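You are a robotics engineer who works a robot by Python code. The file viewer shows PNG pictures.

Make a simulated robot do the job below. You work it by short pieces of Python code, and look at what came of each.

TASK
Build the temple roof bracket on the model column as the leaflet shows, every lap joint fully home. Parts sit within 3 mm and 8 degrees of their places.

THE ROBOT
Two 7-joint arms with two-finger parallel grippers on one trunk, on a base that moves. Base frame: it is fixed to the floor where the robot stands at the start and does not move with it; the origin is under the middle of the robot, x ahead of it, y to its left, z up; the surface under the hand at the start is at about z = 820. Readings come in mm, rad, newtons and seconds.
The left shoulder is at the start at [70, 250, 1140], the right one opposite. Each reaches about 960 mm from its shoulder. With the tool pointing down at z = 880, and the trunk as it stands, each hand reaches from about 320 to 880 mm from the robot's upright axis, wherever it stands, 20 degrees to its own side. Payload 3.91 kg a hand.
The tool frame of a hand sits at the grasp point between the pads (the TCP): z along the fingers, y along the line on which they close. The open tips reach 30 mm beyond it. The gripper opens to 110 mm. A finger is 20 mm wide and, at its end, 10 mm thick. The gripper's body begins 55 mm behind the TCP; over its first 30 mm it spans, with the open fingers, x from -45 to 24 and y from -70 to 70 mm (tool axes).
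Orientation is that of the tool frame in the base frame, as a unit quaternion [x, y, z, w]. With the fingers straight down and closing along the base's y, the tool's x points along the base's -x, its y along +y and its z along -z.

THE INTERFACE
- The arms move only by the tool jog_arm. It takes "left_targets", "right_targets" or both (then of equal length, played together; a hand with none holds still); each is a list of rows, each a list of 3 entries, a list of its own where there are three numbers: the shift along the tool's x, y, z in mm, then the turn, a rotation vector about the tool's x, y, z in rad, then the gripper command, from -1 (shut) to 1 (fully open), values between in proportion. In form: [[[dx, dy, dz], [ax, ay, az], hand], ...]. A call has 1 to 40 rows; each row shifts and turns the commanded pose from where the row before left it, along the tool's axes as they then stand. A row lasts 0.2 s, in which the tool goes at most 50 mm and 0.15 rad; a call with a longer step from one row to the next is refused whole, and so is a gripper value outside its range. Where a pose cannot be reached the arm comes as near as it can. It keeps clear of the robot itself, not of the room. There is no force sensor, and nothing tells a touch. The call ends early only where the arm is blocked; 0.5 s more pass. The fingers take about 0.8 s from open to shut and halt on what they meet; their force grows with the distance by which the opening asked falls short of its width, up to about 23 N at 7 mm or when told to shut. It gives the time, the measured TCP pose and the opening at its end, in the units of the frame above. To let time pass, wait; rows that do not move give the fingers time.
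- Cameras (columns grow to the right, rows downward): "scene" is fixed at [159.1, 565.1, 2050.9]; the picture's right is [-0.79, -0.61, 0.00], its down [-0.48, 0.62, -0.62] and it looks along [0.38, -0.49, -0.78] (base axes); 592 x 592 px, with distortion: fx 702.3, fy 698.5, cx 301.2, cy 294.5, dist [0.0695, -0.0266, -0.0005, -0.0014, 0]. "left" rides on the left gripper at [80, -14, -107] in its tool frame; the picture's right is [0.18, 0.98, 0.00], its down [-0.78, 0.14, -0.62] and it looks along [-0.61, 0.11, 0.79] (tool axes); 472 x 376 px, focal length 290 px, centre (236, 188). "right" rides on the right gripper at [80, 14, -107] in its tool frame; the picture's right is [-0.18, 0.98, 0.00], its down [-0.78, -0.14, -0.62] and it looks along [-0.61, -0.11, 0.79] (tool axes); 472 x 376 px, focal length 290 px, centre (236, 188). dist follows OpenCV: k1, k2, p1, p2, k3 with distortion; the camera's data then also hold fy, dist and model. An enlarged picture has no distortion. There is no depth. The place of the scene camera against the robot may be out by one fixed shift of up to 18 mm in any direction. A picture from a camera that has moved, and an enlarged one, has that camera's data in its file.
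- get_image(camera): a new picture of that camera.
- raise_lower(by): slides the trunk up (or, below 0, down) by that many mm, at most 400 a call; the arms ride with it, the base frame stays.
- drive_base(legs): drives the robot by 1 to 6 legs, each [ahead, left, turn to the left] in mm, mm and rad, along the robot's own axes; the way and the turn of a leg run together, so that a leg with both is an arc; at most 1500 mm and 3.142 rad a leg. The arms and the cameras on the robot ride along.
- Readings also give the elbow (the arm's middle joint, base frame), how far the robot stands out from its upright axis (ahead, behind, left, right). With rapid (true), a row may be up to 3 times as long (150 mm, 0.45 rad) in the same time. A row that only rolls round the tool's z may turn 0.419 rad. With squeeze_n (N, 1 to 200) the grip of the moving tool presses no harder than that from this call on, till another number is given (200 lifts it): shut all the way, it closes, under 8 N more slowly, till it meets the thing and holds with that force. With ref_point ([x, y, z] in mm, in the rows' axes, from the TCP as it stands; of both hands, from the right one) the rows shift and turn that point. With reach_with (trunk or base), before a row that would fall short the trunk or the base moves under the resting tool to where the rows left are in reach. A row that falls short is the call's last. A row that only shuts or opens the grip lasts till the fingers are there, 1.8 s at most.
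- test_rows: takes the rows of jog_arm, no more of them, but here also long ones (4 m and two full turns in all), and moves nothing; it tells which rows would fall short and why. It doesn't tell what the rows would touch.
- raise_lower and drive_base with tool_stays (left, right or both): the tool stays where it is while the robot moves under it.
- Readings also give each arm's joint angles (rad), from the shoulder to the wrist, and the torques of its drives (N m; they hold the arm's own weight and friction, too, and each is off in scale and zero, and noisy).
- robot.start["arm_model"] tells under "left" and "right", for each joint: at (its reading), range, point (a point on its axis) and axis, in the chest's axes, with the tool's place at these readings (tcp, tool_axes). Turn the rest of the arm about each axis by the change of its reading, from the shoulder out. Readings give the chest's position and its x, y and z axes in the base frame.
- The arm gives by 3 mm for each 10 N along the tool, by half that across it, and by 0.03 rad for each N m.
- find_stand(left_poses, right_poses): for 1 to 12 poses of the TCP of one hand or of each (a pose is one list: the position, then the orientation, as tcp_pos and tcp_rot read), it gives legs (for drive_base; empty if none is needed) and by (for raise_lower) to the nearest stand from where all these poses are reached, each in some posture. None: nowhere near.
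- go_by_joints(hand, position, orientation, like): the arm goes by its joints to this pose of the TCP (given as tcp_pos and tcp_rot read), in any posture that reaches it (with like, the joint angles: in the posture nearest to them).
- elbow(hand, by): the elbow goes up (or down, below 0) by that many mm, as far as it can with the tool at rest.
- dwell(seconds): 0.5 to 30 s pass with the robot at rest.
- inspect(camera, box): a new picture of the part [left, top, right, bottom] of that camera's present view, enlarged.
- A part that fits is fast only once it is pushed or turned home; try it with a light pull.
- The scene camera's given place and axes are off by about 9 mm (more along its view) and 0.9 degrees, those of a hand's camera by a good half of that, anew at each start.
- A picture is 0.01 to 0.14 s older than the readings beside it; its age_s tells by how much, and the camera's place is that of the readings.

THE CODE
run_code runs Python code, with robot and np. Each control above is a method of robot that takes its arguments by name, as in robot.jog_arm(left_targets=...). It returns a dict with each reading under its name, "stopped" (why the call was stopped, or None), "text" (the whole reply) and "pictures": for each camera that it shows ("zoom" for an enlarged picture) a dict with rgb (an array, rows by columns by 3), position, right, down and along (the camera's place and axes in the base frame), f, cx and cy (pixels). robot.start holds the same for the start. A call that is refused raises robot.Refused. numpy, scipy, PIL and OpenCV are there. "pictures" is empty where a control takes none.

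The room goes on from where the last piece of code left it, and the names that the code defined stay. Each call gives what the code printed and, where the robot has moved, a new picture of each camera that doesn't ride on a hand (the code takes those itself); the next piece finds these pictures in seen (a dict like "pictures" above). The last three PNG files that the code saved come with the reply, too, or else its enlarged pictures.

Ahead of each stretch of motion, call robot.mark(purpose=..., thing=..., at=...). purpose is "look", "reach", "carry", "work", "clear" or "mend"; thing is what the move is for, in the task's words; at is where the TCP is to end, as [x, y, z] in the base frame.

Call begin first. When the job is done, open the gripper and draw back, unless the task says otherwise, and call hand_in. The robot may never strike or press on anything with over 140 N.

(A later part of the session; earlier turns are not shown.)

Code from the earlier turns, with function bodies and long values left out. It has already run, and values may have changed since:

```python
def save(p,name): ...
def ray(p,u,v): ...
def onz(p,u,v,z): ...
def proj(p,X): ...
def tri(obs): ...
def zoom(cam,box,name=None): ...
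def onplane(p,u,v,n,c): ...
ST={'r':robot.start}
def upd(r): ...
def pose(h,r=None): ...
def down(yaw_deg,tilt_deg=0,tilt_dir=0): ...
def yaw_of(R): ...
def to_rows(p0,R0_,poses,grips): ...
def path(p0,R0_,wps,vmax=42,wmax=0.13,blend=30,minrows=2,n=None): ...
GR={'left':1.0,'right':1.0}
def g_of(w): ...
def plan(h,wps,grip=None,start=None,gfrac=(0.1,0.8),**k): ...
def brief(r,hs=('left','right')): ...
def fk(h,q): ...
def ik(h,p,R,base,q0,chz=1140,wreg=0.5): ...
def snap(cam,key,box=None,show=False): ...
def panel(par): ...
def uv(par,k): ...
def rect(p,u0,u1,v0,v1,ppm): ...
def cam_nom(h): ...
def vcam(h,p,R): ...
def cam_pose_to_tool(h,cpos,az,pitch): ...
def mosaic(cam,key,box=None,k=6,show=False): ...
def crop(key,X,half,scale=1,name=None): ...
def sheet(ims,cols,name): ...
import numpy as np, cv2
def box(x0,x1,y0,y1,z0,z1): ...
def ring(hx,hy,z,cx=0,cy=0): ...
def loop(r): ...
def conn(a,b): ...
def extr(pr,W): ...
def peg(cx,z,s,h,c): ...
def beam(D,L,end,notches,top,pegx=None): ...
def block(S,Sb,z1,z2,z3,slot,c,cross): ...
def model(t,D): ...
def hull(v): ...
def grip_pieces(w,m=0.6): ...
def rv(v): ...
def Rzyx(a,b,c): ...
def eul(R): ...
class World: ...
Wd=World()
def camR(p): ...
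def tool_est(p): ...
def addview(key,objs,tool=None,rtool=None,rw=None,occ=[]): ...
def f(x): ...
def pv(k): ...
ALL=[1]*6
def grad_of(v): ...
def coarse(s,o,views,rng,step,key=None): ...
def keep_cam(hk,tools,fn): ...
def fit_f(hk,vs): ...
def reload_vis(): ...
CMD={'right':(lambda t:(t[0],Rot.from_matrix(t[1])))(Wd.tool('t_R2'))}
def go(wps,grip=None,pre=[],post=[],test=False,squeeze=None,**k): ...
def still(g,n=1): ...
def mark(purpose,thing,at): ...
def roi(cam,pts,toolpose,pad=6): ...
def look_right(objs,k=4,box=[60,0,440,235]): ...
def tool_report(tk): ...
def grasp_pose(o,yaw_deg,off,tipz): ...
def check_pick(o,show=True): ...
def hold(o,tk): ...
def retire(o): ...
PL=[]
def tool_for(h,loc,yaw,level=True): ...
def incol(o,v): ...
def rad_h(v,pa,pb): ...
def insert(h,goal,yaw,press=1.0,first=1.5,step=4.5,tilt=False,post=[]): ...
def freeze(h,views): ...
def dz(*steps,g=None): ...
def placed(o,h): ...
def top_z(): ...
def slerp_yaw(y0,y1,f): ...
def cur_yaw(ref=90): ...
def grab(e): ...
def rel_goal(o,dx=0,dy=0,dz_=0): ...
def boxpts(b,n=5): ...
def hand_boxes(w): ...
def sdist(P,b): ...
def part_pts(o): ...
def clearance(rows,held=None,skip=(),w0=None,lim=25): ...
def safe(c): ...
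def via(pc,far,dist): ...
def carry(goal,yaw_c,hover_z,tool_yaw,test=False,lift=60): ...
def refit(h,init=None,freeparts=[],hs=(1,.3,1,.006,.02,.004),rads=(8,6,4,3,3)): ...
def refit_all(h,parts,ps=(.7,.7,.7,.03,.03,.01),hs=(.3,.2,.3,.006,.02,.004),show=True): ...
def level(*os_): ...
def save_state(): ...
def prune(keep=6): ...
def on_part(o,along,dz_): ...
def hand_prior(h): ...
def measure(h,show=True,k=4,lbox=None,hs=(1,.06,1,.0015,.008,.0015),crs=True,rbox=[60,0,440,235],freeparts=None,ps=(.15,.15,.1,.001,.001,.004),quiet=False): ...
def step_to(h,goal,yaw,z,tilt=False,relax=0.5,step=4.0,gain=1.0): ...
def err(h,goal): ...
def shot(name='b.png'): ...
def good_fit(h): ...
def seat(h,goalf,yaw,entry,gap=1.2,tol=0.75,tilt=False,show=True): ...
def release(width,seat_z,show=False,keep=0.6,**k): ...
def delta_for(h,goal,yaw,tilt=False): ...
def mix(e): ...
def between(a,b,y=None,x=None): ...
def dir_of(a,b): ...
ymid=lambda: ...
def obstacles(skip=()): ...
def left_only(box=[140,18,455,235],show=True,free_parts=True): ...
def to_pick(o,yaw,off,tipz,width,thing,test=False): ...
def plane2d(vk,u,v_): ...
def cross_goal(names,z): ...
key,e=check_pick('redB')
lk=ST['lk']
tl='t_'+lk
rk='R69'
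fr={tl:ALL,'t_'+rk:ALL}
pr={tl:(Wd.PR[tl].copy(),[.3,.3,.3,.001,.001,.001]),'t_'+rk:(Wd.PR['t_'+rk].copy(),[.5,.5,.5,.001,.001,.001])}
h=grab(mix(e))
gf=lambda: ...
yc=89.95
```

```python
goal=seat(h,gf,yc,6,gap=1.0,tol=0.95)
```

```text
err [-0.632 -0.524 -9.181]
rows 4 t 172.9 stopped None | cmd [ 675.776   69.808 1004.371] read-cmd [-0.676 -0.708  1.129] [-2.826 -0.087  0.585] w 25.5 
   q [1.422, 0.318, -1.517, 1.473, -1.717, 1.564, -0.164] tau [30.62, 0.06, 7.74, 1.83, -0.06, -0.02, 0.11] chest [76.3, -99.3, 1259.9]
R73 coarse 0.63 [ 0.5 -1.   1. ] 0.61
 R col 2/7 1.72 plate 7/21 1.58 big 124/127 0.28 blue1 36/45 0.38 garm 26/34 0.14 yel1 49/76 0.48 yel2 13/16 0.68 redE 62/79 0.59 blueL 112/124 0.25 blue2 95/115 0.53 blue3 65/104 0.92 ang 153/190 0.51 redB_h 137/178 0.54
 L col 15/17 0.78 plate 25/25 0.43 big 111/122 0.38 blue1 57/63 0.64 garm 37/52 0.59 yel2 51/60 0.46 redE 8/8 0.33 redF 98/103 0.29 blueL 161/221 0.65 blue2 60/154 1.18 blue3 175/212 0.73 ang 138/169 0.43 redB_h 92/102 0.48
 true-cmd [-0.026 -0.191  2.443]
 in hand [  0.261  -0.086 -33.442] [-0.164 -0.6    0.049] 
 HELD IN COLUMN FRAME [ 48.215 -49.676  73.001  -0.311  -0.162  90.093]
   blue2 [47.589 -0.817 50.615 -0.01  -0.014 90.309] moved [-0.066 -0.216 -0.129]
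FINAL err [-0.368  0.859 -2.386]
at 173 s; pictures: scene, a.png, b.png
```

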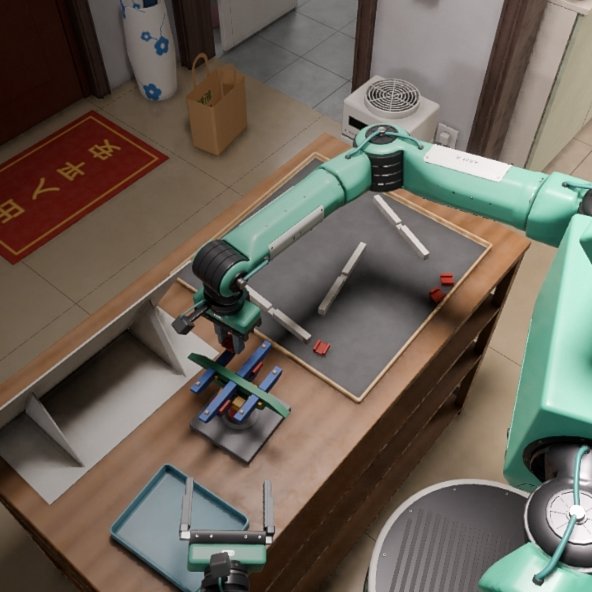

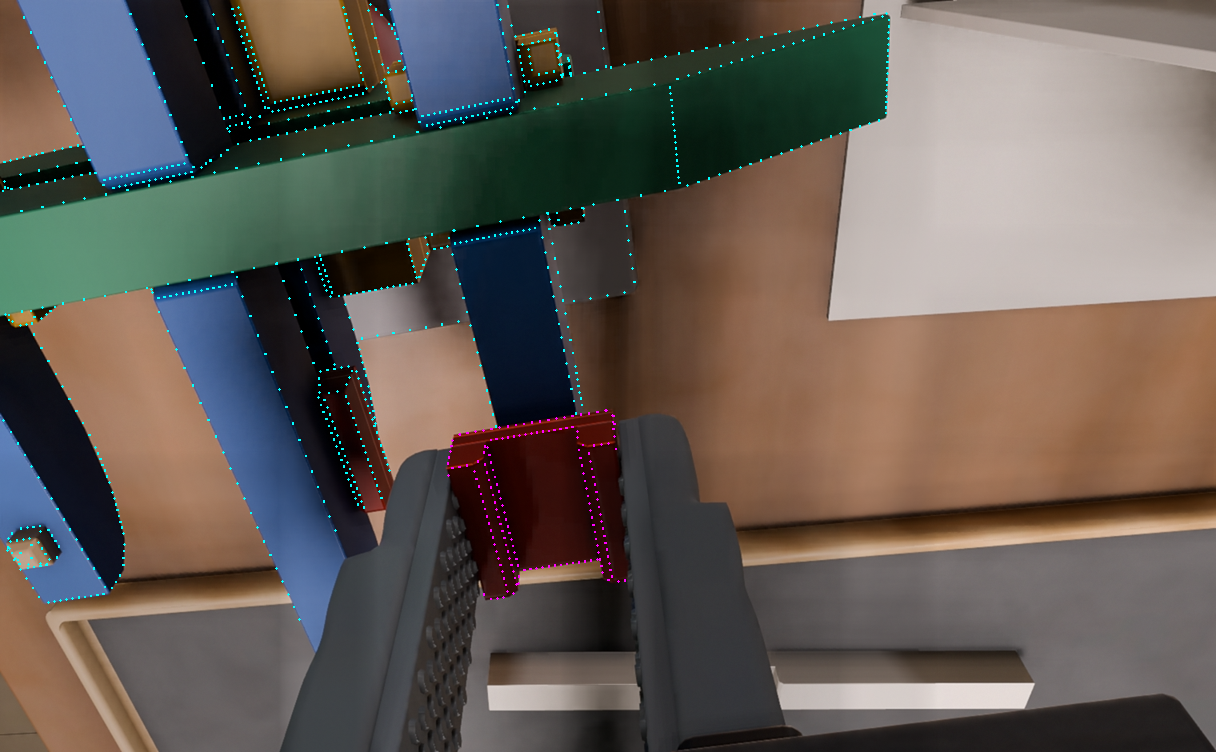

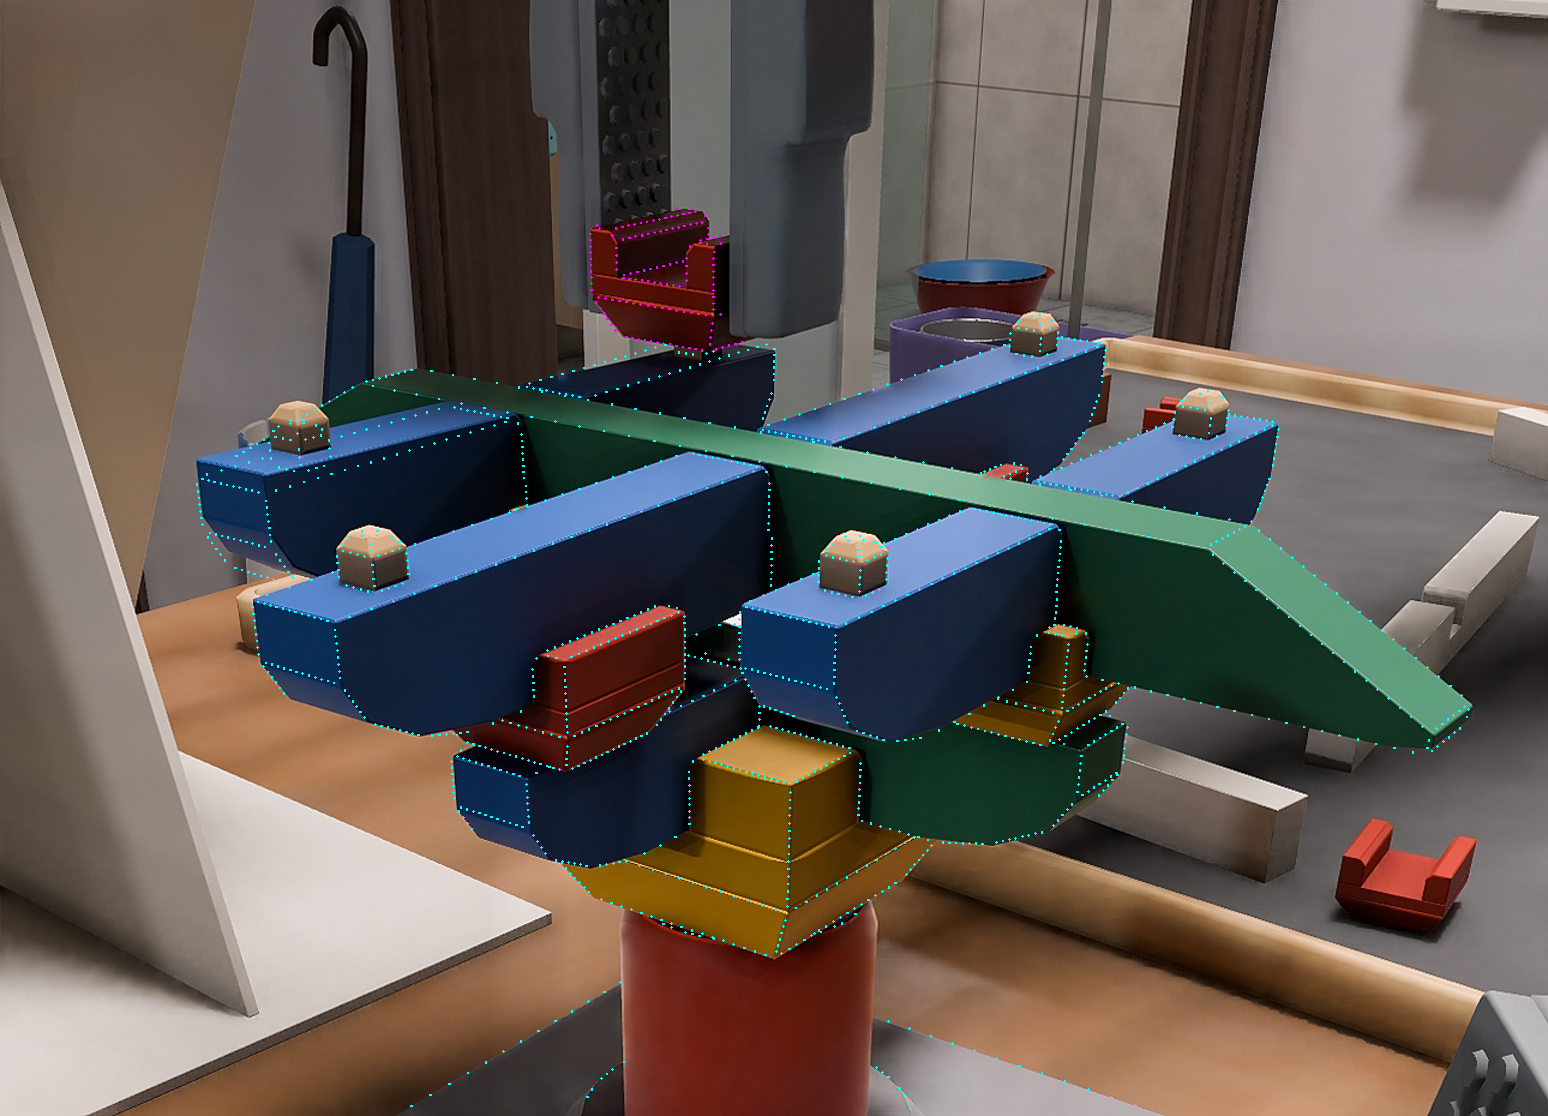

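```python
Wd.PR['blue2'][:]=[47.7,-0.9,50.9,0,-0.035,np.radians(89.95)]
refit_all(h,['blue2','ang','yel1'])
```

```text
(array([ 0., -2., -2.]), np.float64(0.6030214041189909))
blue2 (array([-0.3  ,  0.3  ,  0.5  , -0.   ,  0.006]), np.float64(0.6290896899411408))
ang (array([ 0.3  , -0.6  ,  0.   ,  0.012, -0.   ]), np.float64(0.5431152067567508))
yel1 (array([-0.6  , -0.6  , -1.5  , -0.   , -0.006]), np.float64(0.6113048639758181))
R {'col': (1, 6, 1.7), 'plate': (14, 21, 0.93), 'big': (126, 128, 0.5), 'blue1': (36, 45, 0.22), 'garm': (25, 33, 0.23), 'yel1': (55, 77, 0.27), 'yel2': (12, 16, 0.53), 'redE': (57, 78, 0.57), 'blueL': (111, 123, 0.47), 'blue2': (95, 119, 0.4), 'blue3': (53, 103, 1.14), 'ang': (155, 189, 0.43), 'redB_h': (124, 173, 0.87)}
L {'col': (15, 17, 0.78), 'plate': (25, 25, 0.45), 'big': (124, 135, 0.42), 'blue1': (56, 63, 0.65), 'garm': (38, 52, 0.62), 'yel2': (51, 60, 0.48), 'redE': (8, 8, 0.31), 'redF': (100, 103, 0.23), 'blueL': (163, 221, 0.58), 'blue2': (134, 155, 0.51), 'blue3': (163, 212, 0.71), 'ang': (137, 164, 0.38), 'redB_h': (31, 101, 1.3)}
true [ 675.625   69.377 1006.357] true-cmd [-0.152 -0.431  1.985] [-5.446 -2.566  1.164]  true-read [ 0.497 -0.962  1.09 ] [-1.114 -1.004  0.342]
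in hand [ -0.376   0.132 -34.573] [-0.011 -0.418  0.085] 
IN COLUMN FRAME [ 47.847 -50.481  71.415  -0.138  -0.098  90.103]
blue2 [47.558 -0.265 51.222 -0.144 -1.742 90.212]
ang [ -0.444  -0.704  50.944  -0.423  -0.085 179.923]
yel1 [  47.885   -0.361   40.702   -1.102    0.519 -179.932]
at 173 s; pictures: a.png, b.png
```

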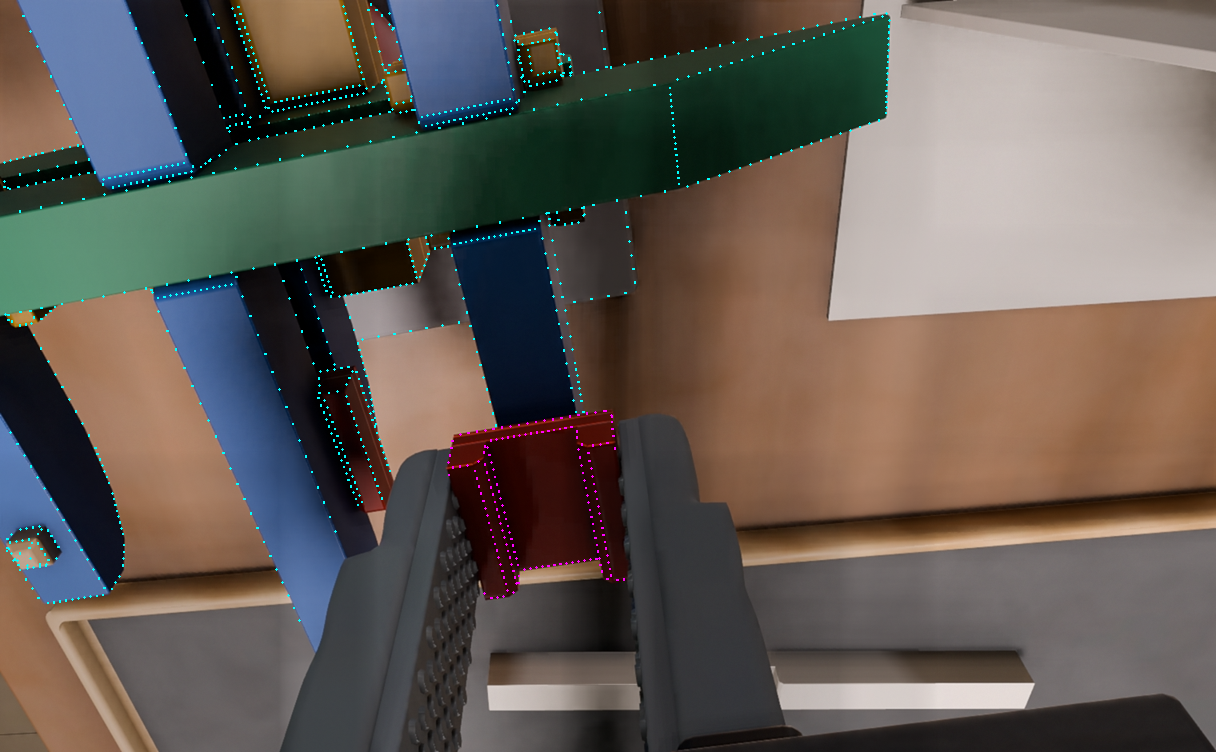

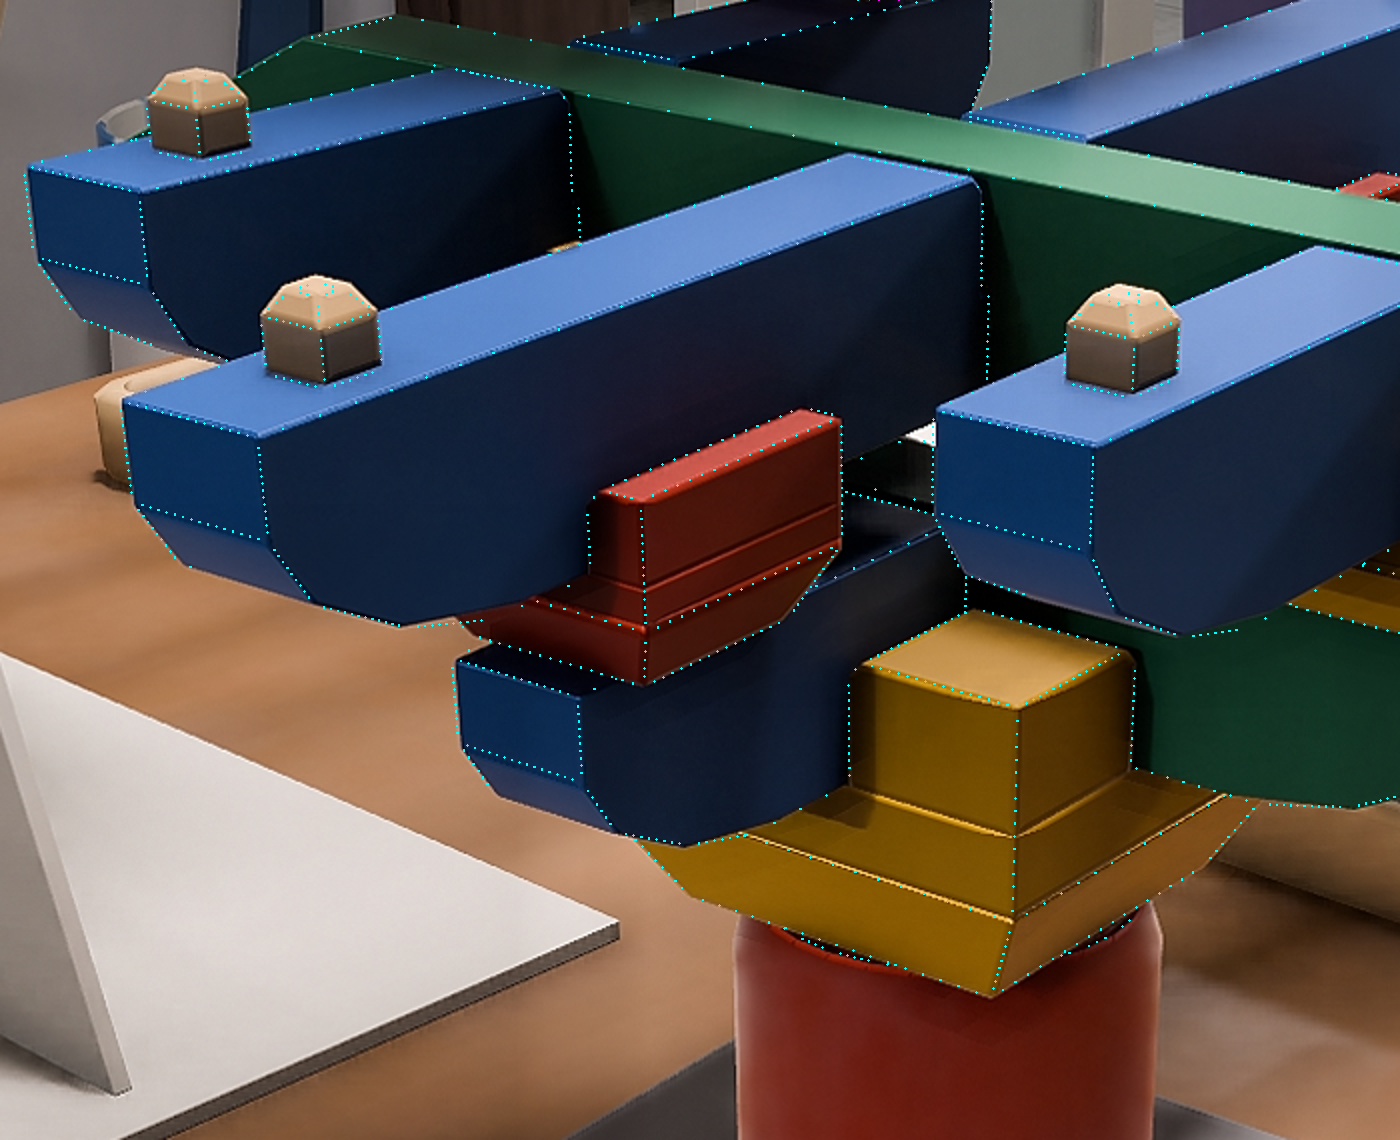

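```python
Wd.PR[h][:]=[0.25,-0.08,-33.45,-0.003,np.radians(-0.55),0.001]
Wd.PR['yel1'][:]=[47.9,-0.55,40.8,0,0,np.radians(179.9)]; Wd.PR['ang'][3:5]=0
cR=Wd.opose('col')[1]; d=cR@np.array([-0.35,1.0,0.0]); p0,R0_=CMD['right']
go([],pre=to_rows(p0,R0_,[(p0+d,R0_)],[GR['right']]))
def measure_tilt(h,tp,**k):
    "measure with the parts in tp free to rock"
    key,lk=measure(h,crs=False,show=False,quiet=True,freeparts=[o for o in PL if o not in tp],**k)
    fr={'t_'+key:ALL}; pr={'t_'+key:(Wd.PR['t_'+key].copy(),[.3,.3,.3,.001,.001,.001])}
    for o in tp:
        print(o,Wd.coarse(o,[lk,key],{0:.6,1:.6,2:.75,4:.04},{0:.3,1:.3,2:.25,4:.004}))
        fr[o]=ALL; pr[o]=(Wd.PR[o].copy(),(.5,.5,.5,.005,.03,.01))
    Wd.solve([key,lk],fr,pr,rads=(6,5,4,3,3),verbose=False)
    for o in tp: print(o,incol(o,None),Wd.stat[key].get(o),Wd.stat[lk].get(o))
    if h: print('held',incol(h,Wd.views[key]),Wd.stat[key].get(h),Wd.stat[lk].get(h))
    Wd.draw(lk,'b.png',scale=1.2,objs=['col']+PL+([h] if h else []))
measure_tilt(h,['blue2'])
```

```text
rows 1 t 173.3 stopped None | cmd [ 675.365   70.784 1004.371] read-cmd [-0.965  0.016  0.429] [-2.826 -0.087  0.585] w 25.5 
   q [1.422, 0.316, -1.517, 1.471, -1.717, 1.564, -0.164] tau [30.93, -0.31, 8.26, 1.55, 0.01, 0.01, 0.16] chest [76.3, -99.2, 1259.9]
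R74 coarse 0.62 [ 0.75 -1.    1.  ] 0.63
 true-cmd [-0.235 -0.875  1.535]
 in hand [  0.277  -0.093 -33.415] [-0.166 -0.566  0.053] 
 HELD IN COLUMN FRAME [ 47.587 -49.223  72.121  -0.256  -0.306  90.029]
blue2 (array([ 0.   ,  0.   , -0.5  ,  0.024]), np.float64(0.6283680192571324))
blue2 [47.653 -0.468 50.818 -0.237 -0.035 90.022] (99, 118, 0.43) (108, 147, 0.6)
held [ 47.57  -49.212  72.133  -0.285  -0.293  90.036] (138, 178, 0.63) (97, 102, 0.41)
at 173 s; pictures: scene, b.png
```

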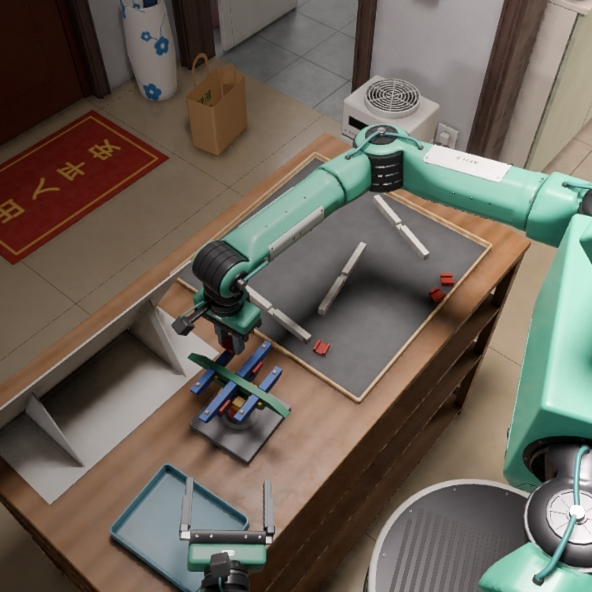

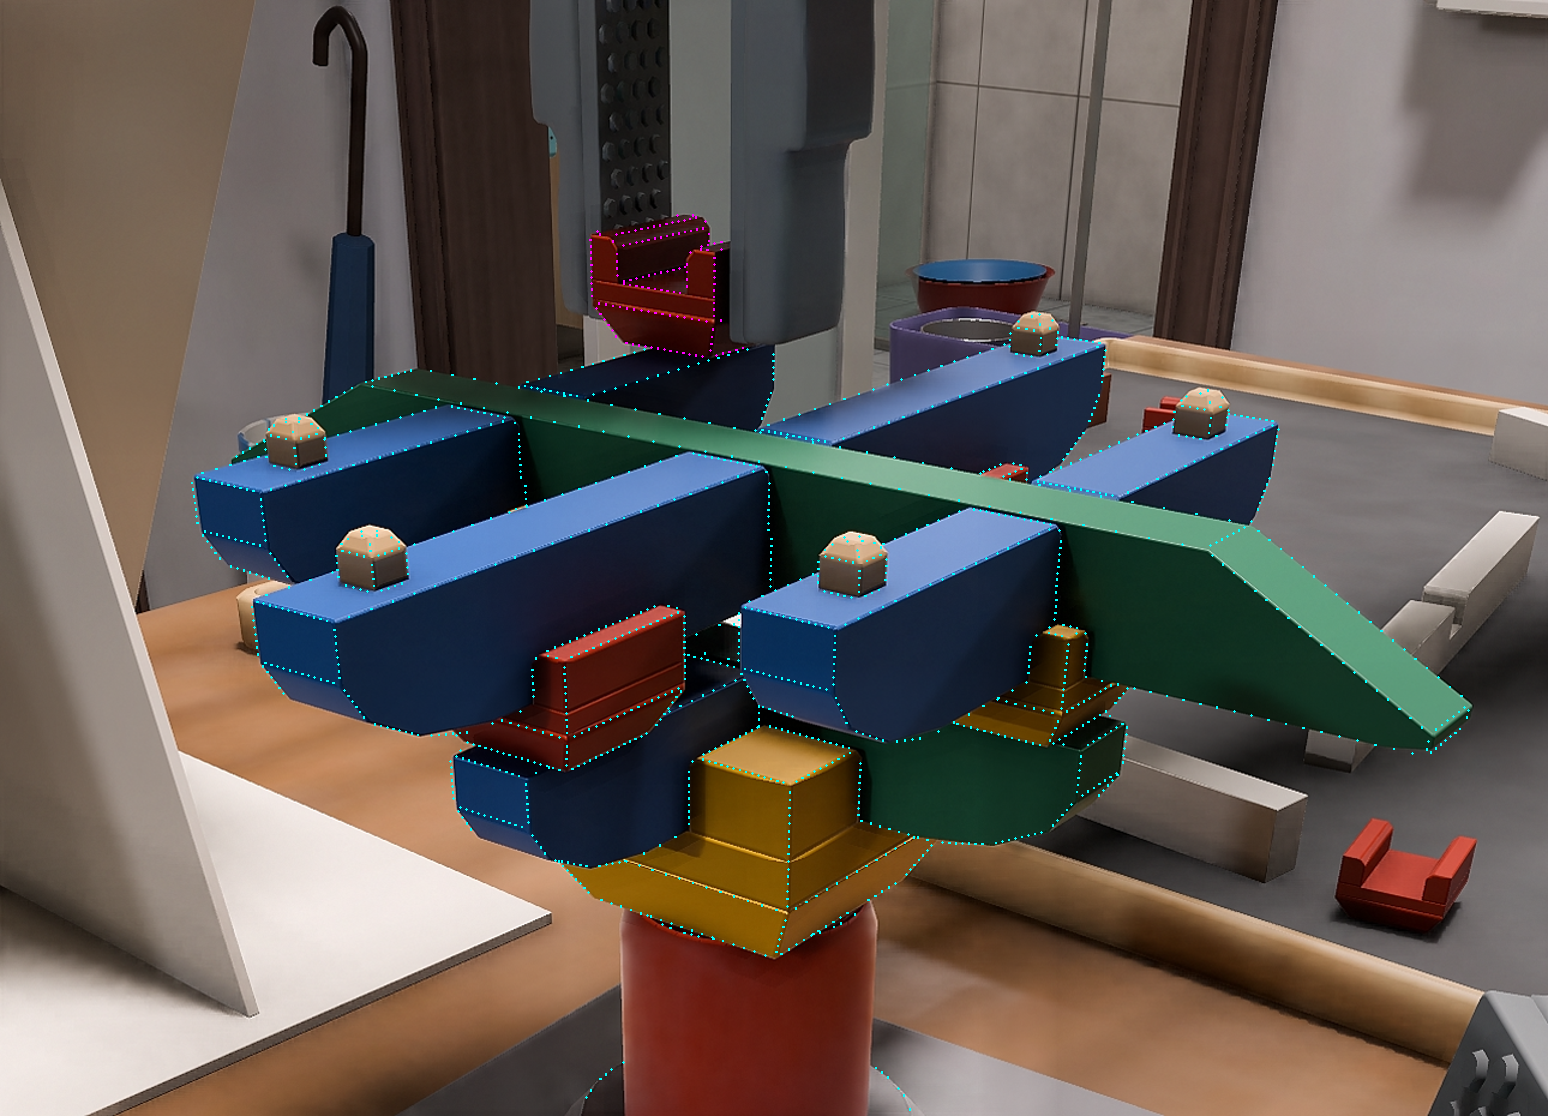

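```python
level(*PL); release(37,70.8); shot()
```

```text
rows 1 t 173.9 stopped None | cmd [ 675.365   70.784 1004.371] read-cmd [-0.265 -0.284  1.129] [-4.196 -1.544  0.585] w 36.7 
   q [1.422, 0.314, -1.517, 1.468, -1.716, 1.566, -0.166] tau [31.01, 0.17, 7.76, 1.75, -0.01, 0.03, 0.14] chest [76.4, -99.2, 1259.9]
R75 coarse 0.63 [ 0.  -1.5  0. ] 0.61
 true-cmd [ 0.326 -0.399  1.808]
   big [ 0.297 -0.334 -0.067  0.034 -0.023 89.632] moved [-0.044  0.005 -0.025]
   blue1 [ 0.381 -0.211 20.913  0.009  0.078 89.779] moved [-0.026 -0.056  0.014]
   garm [ -0.144  -0.398  20.984   0.024   0.033 179.969] moved [-0.034 -0.008 -0.005]
   yel1 [  47.844   -0.65    40.848   -0.041    0.027 -179.936] moved [-0.     0.045  0.034]
   yel2 [ -48.219   -0.543   41.041    0.023    0.025 -179.891] moved [-0.033 -0.037 -0.005]
   redE [  0.056 -48.092  41.016  -0.064  -0.025  89.855] moved [ 0.016 -0.045  0.001]
   redF [ 0.13  47.467 41.014 -0.026 -0.019 90.162] moved [ 0.022 -0.049 -0.03 ]
   blueL [-0.243 -0.909 50.795 -0.043  0.033 89.969] moved [-0.044  0.019  0.031]
   blue2 [47.617 -0.417 50.849 -0.103 -0.12  90.054] moved [-0.036  0.051  0.031]
   blue3 [-48.617  -0.792  50.815  -0.021   0.036  89.932] moved [-0.041 -0.052  0.01 ]
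   ang [ -0.162  -0.775  50.908  -0.039  -0.127 179.942] moved [ 0.109  0.03  -0.002]
   redB [ 47.587 -49.295  70.85    0.003  -0.14   89.955] moved [ 0.017 -0.083  0.05 ]
at 174 s; pictures: scene, b.png
```

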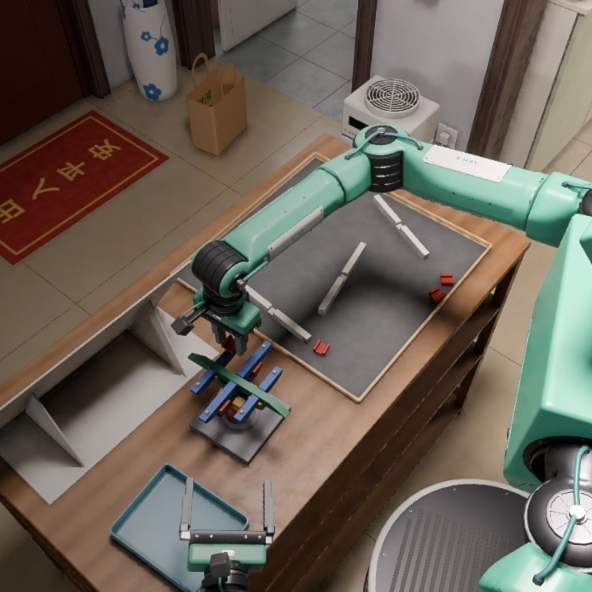

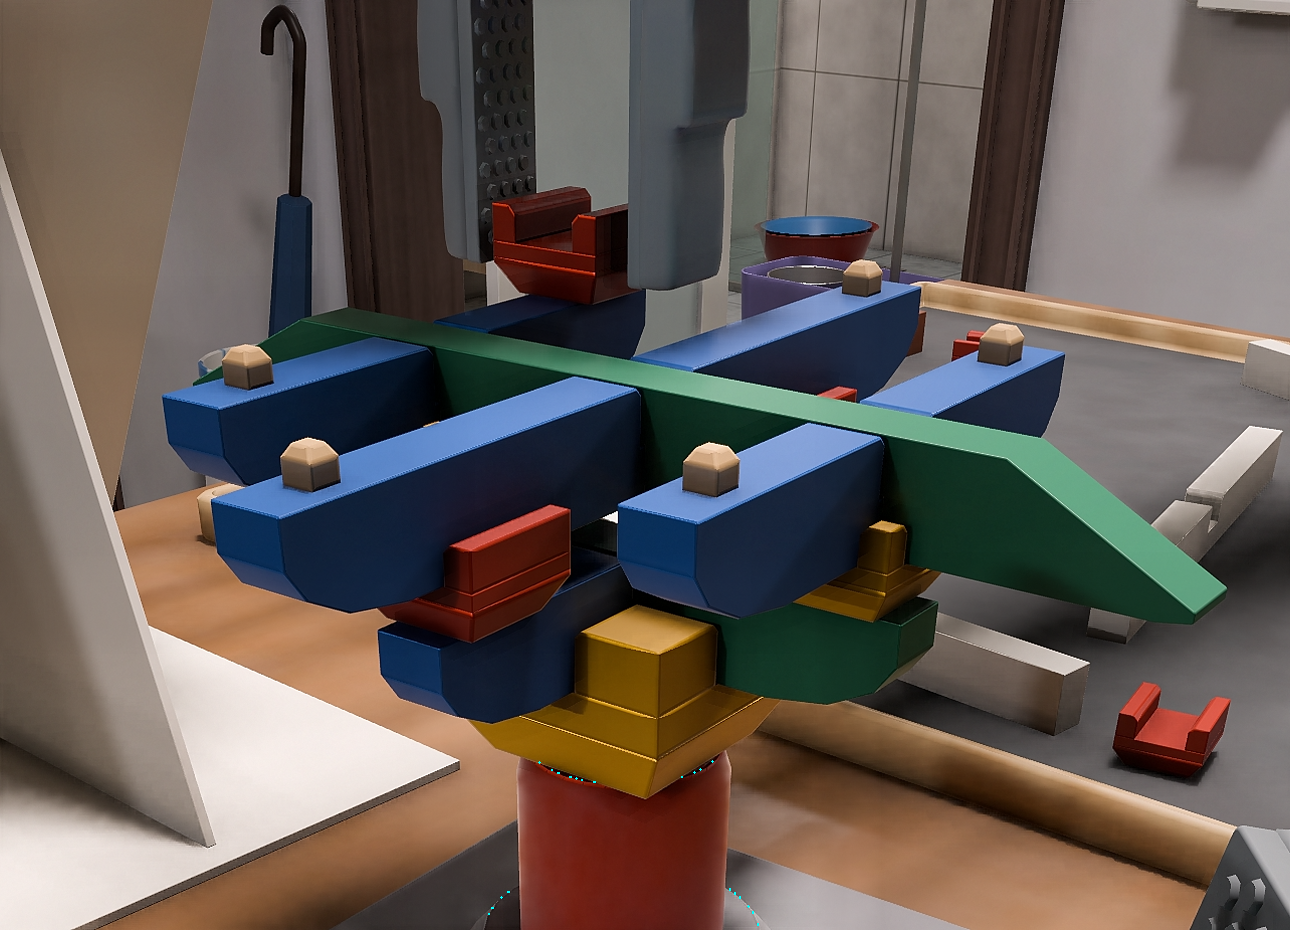

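```python
y=np.degrees(Wd.PR['redC'][5])+180
to_pick('redC',y,0,3.5,37,'red block'); key,e=check_pick('redC')
```

```text
clearance {'panel': (48.8, 1), 'blueL': (19.1, 0), 'blue2': (18.4, 0), 'redB': (5.3, 0), 'redC': (20.0, 14)}
clearance {}
15 every row is in reach
rows 15 t 178.1 stopped None | cmd [ 867.019 -302.853  891.585] read-cmd [-1.619  1.553  1.015] [-1.653  2.295 -1.403] w 36.7 
   q [1.276, 0.836, -1.531, 1.15, -1.681, 1.328, -2.176] tau [28.01, 4.56, 6.56, 1.38, -0.05, 0.09, 0.14] chest [78.4, -99.7, 1257.7]
coarse (array([ 0.5 , -0.75,  0.5 ]), np.float64(0.6602719222431801))
R76 {'brown': (82, 83, 0.24), 'redA': (28, 28, 0.71), 'redC': (159, 205, 0.47)}
part shift [ 0.085  0.103  0.     0.     0.    -0.002]
true [ 866.746 -301.978  892.841] true-cmd [-0.273  0.875  1.256] [-2.33   0.643 -0.71 ]  true-read [ 0.596 -0.687  0.212] [ 0.539 -0.105  0.514]
at 178 s; pictures: scene, a.png
```

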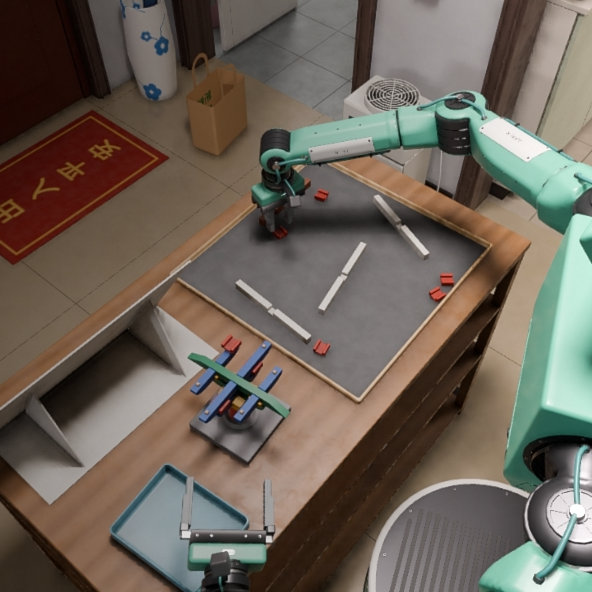

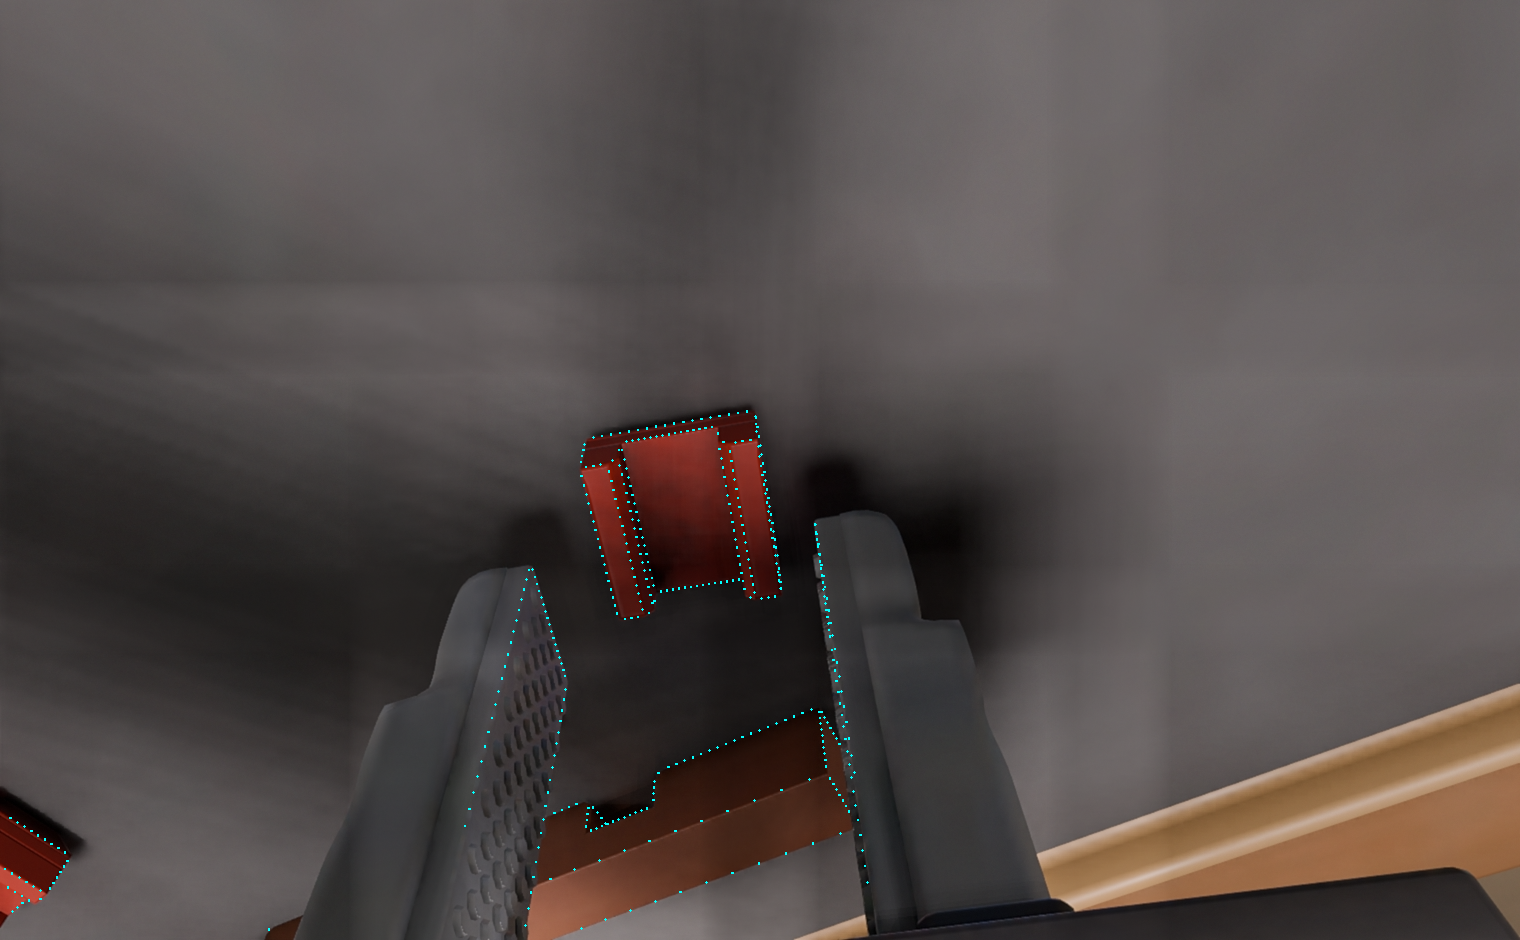

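```python
h=grab(mix(e)); gf=lambda:on_part('blueL',-82,20); yc=89.95
print(gf()); carry(gf(),yc,gf()[2]+6+2.8,93.6); measure(h); print(err(h,gf()))
```

```text
rows 5 t 179.8 stopped None | cmd [ 866.505 -302.853  858.506] read-cmd [-1.005  1.253  1.794] [-3.302  4.593  0.649] w 25.5 
   q [1.23, 0.81, -1.536, 1.107, -1.689, 1.278, -2.192] tau [28.49, 4.53, 6.72, 1.33, 0.03, 0.1, 0.15] chest [78.4, -99.8, 1257.7]
[ -0.287 -82.909  70.795]
clearance {}
16 every row is in reach
rows 16 t 184.1 stopped None | cmd [ 630.39    32.834 1012.065] read-cmd [-0.59   2.166  0.435] [-1.457  1.369  3.411] w 25.5 
   q [1.421, 0.417, -1.513, 1.695, -1.709, 1.583, -0.044] tau [28.57, 0.81, 8.34, 2.47, 0.04, -0.07, 0.12] chest [76.5, -97.7, 1258.0]
coarse hand [-1.2   -1.2   -0.012] 0.59
R77 coarse 0.63 [ 0.5  -0.75  0.5 ] 0.66
 R plate 24/28 0.87 big 64/67 0.07 blue1 14/14 0.33 yel2 24/33 0.62 redE 68/115 0.49 blueL 65/67 0.26 blue2 28/29 0.43 blue3 133/182 0.68 ang 13/13 0.31 redB 214/238 0.41 redC_h 134/173 0.72
 L col 17/17 0.50 plate 25/25 0.52 big 109/122 0.30 blue1 54/63 0.65 garm 36/52 0.62 yel2 49/60 0.47 redE 8/8 0.12 redF 99/103 0.29 blueL 176/220 0.59 blue2 122/140 0.67 blue3 173/212 0.73 ang 140/168 0.36 redB 137/151 0.31 redC_h 95/103 0.41
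 true-cmd [-0.433  2.109  1.401]
 in hand [ -1.213  -0.089 -34.524] [-0.157 -0.238  0.052] 
 HELD IN COLUMN FRAME [  0.217 -82.746  78.575  -0.076  -0.061  90.161]
[-0.499 -0.093 -7.758]
at 184 s; pictures: scene, a.png, b.png
```

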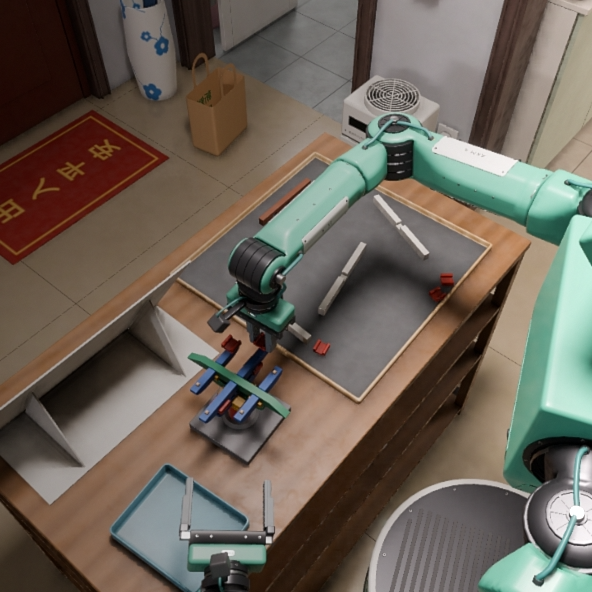

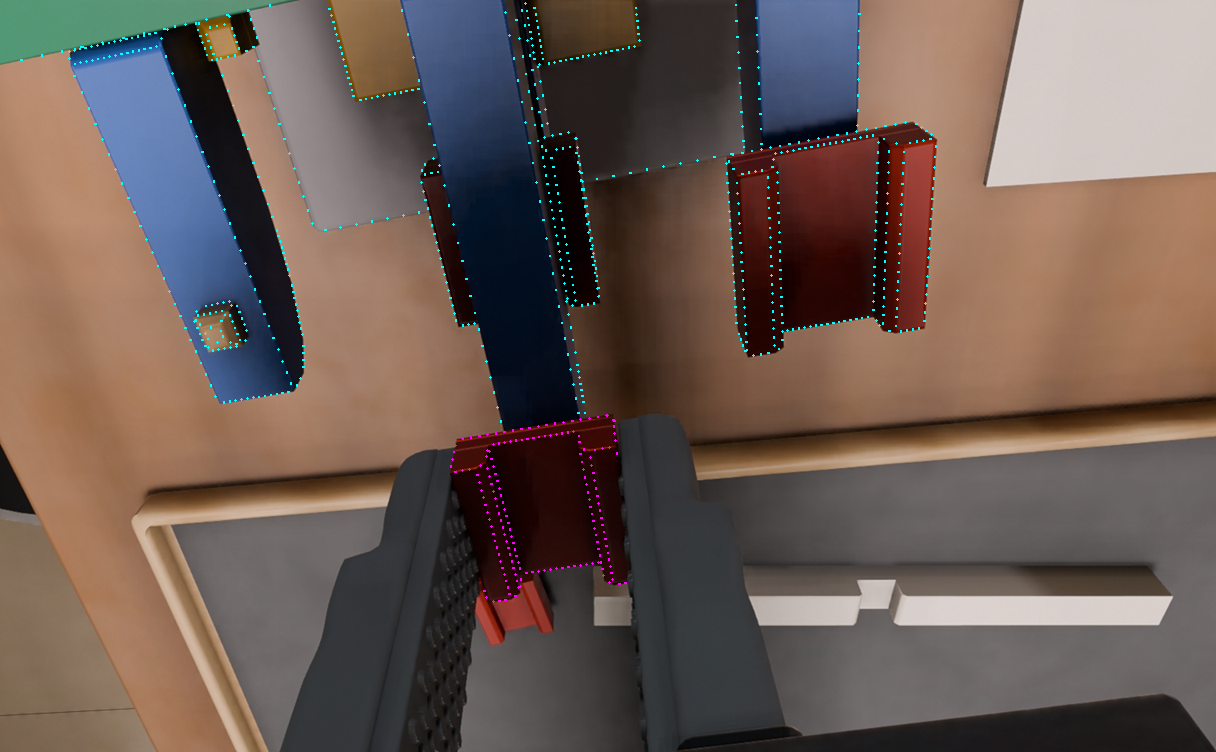

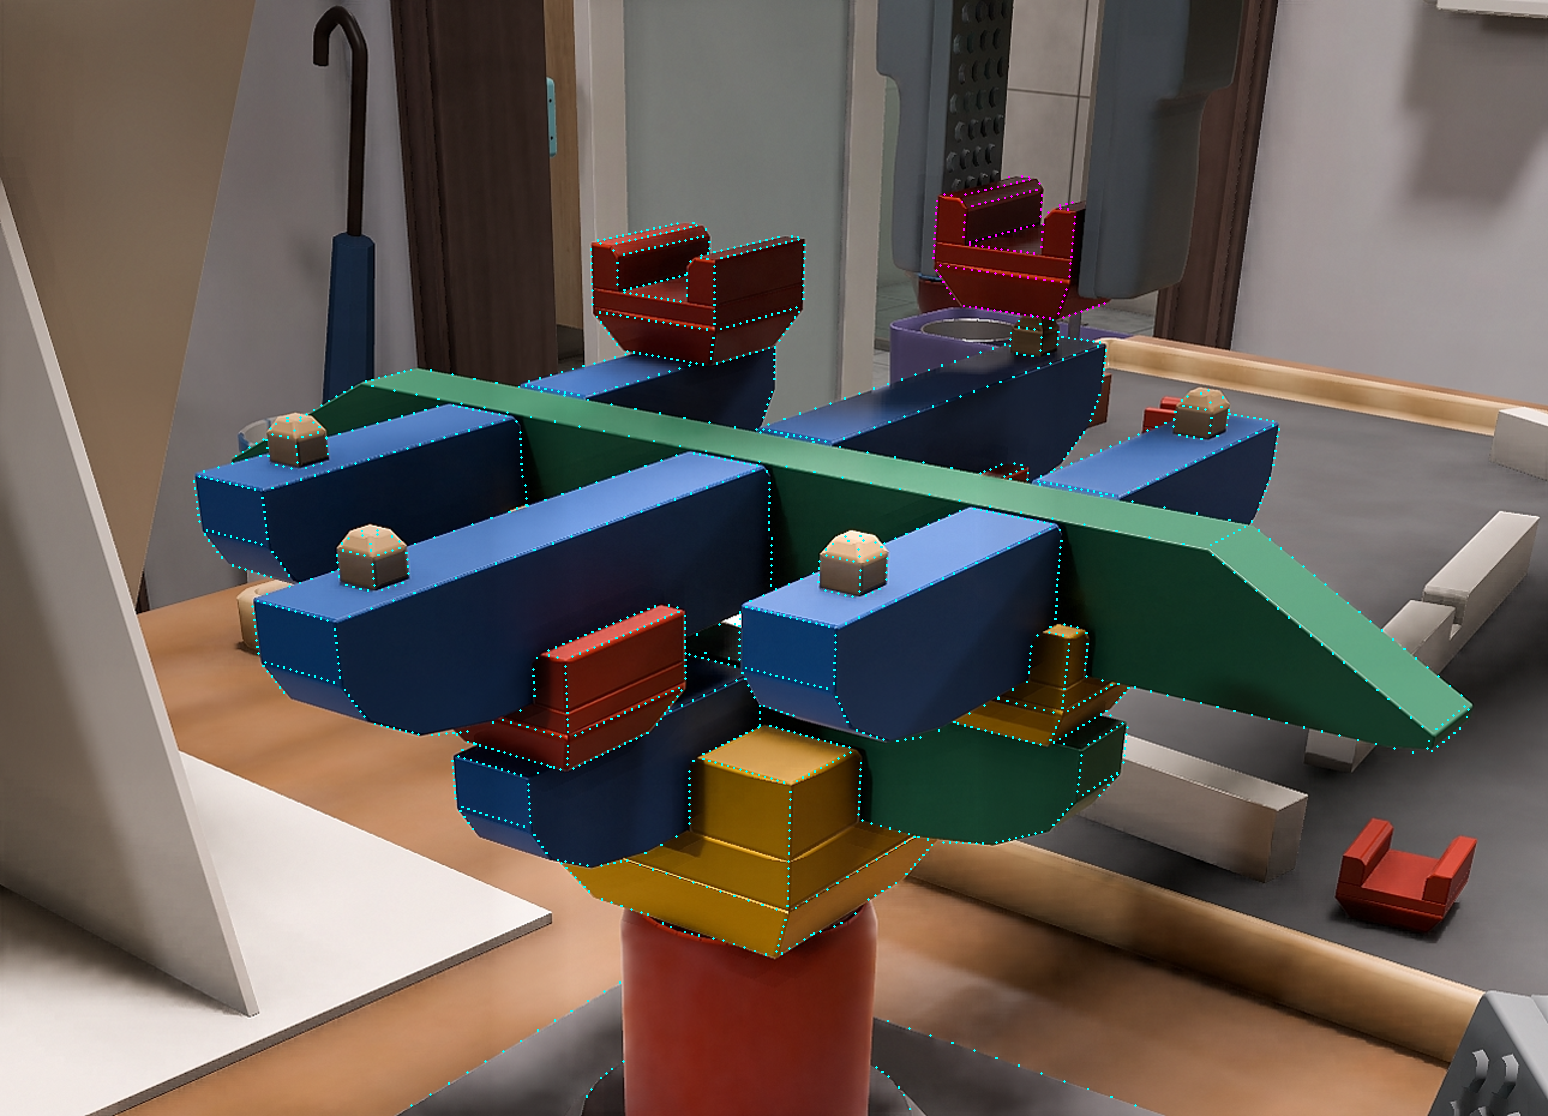

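```python
g=gf(); step_to(h,g,yc,g[2]+4.6,relax=0.55,gain=0.9); measure(h,crs=False,show=False,quiet=True); print(err(h,gf()),good_fit(h))
```

```text
rows 2 t 184.8 stopped None | cmd [ 630.178   33.568 1008.853] read-cmd [-0.478  0.432 -0.253] [-1.457  1.369  3.411] w 25.5 
   q [1.415, 0.417, -1.517, 1.695, -1.714, 1.58, -0.044] tau [28.44, 0.88, 8.71, 1.93, -0.05, -0.11, 0.13] chest [76.5, -97.8, 1258.0]
R78 coarse 0.63 [ 0.25 -1.    2.5 ] 0.68
 true-cmd [-0.286  0.821  2.252]
 in hand [ -1.282  -0.089 -34.641] [-0.155 -0.193  0.056] 
 HELD IN COLUMN FRAME [  0.095 -83.339  76.096  -0.037  -0.058  90.187]
[-0.357  0.516 -5.269] True
at 185 s; pictures: scene, 1813_zoom.png, 1814_zoom.png, 1815_zoom.png
```

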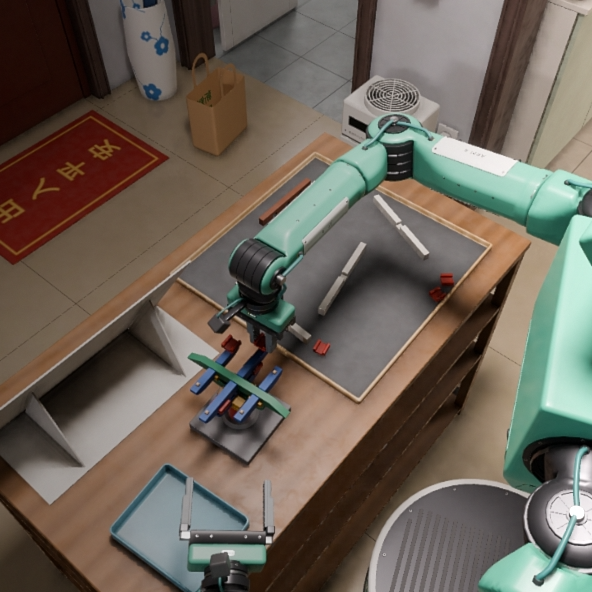

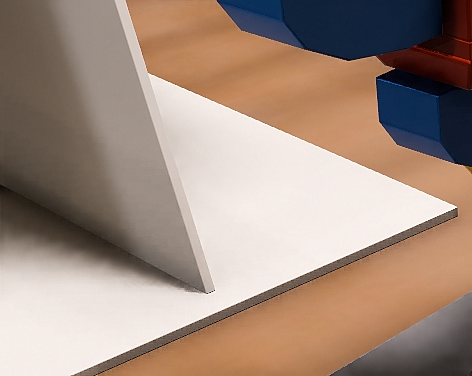

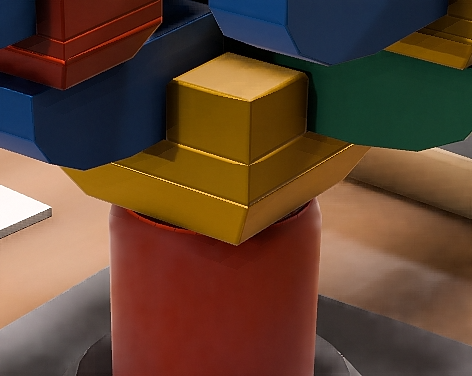

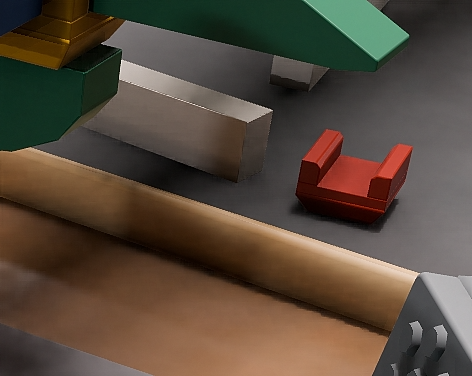

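```python
g=gf(); step_to(h,g,yc,g[2]+1.1,relax=0.3,gain=0.8); measure(h,crs=False,show=False,quiet=True); print(err(h,gf()),good_fit(h)); Wd.draw(ST['lk'],'b.png',scale=1.0,objs=PL+[h])
```

```text
rows 2 t 185.7 stopped None | cmd [ 630.018   34.064 1004.909] read-cmd [-0.218  1.236  0.691] [-1.455  1.372  6.303] w 25.5 
   q [1.412, 0.415, -1.52, 1.693, -1.719, 1.574, -0.045] tau [28.58, 0.54, 7.94, 1.48, 0.03, -0.02, 0.11] chest [76.5, -97.8, 1258.0]
R79 coarse 0.63 [ 0.   -1.75  1.5 ] 0.66
 true-cmd [-0.862  0.069  1.933]
 in hand [ -1.238  -0.1   -34.57 ] [-0.159 -0.229  0.045] 
 HELD IN COLUMN FRAME [ -0.635 -83.526  71.905  -0.059  -0.055  90.18 ]
[ 0.19   0.653 -1.079] True
at 186 s; pictures: scene, b.png
```

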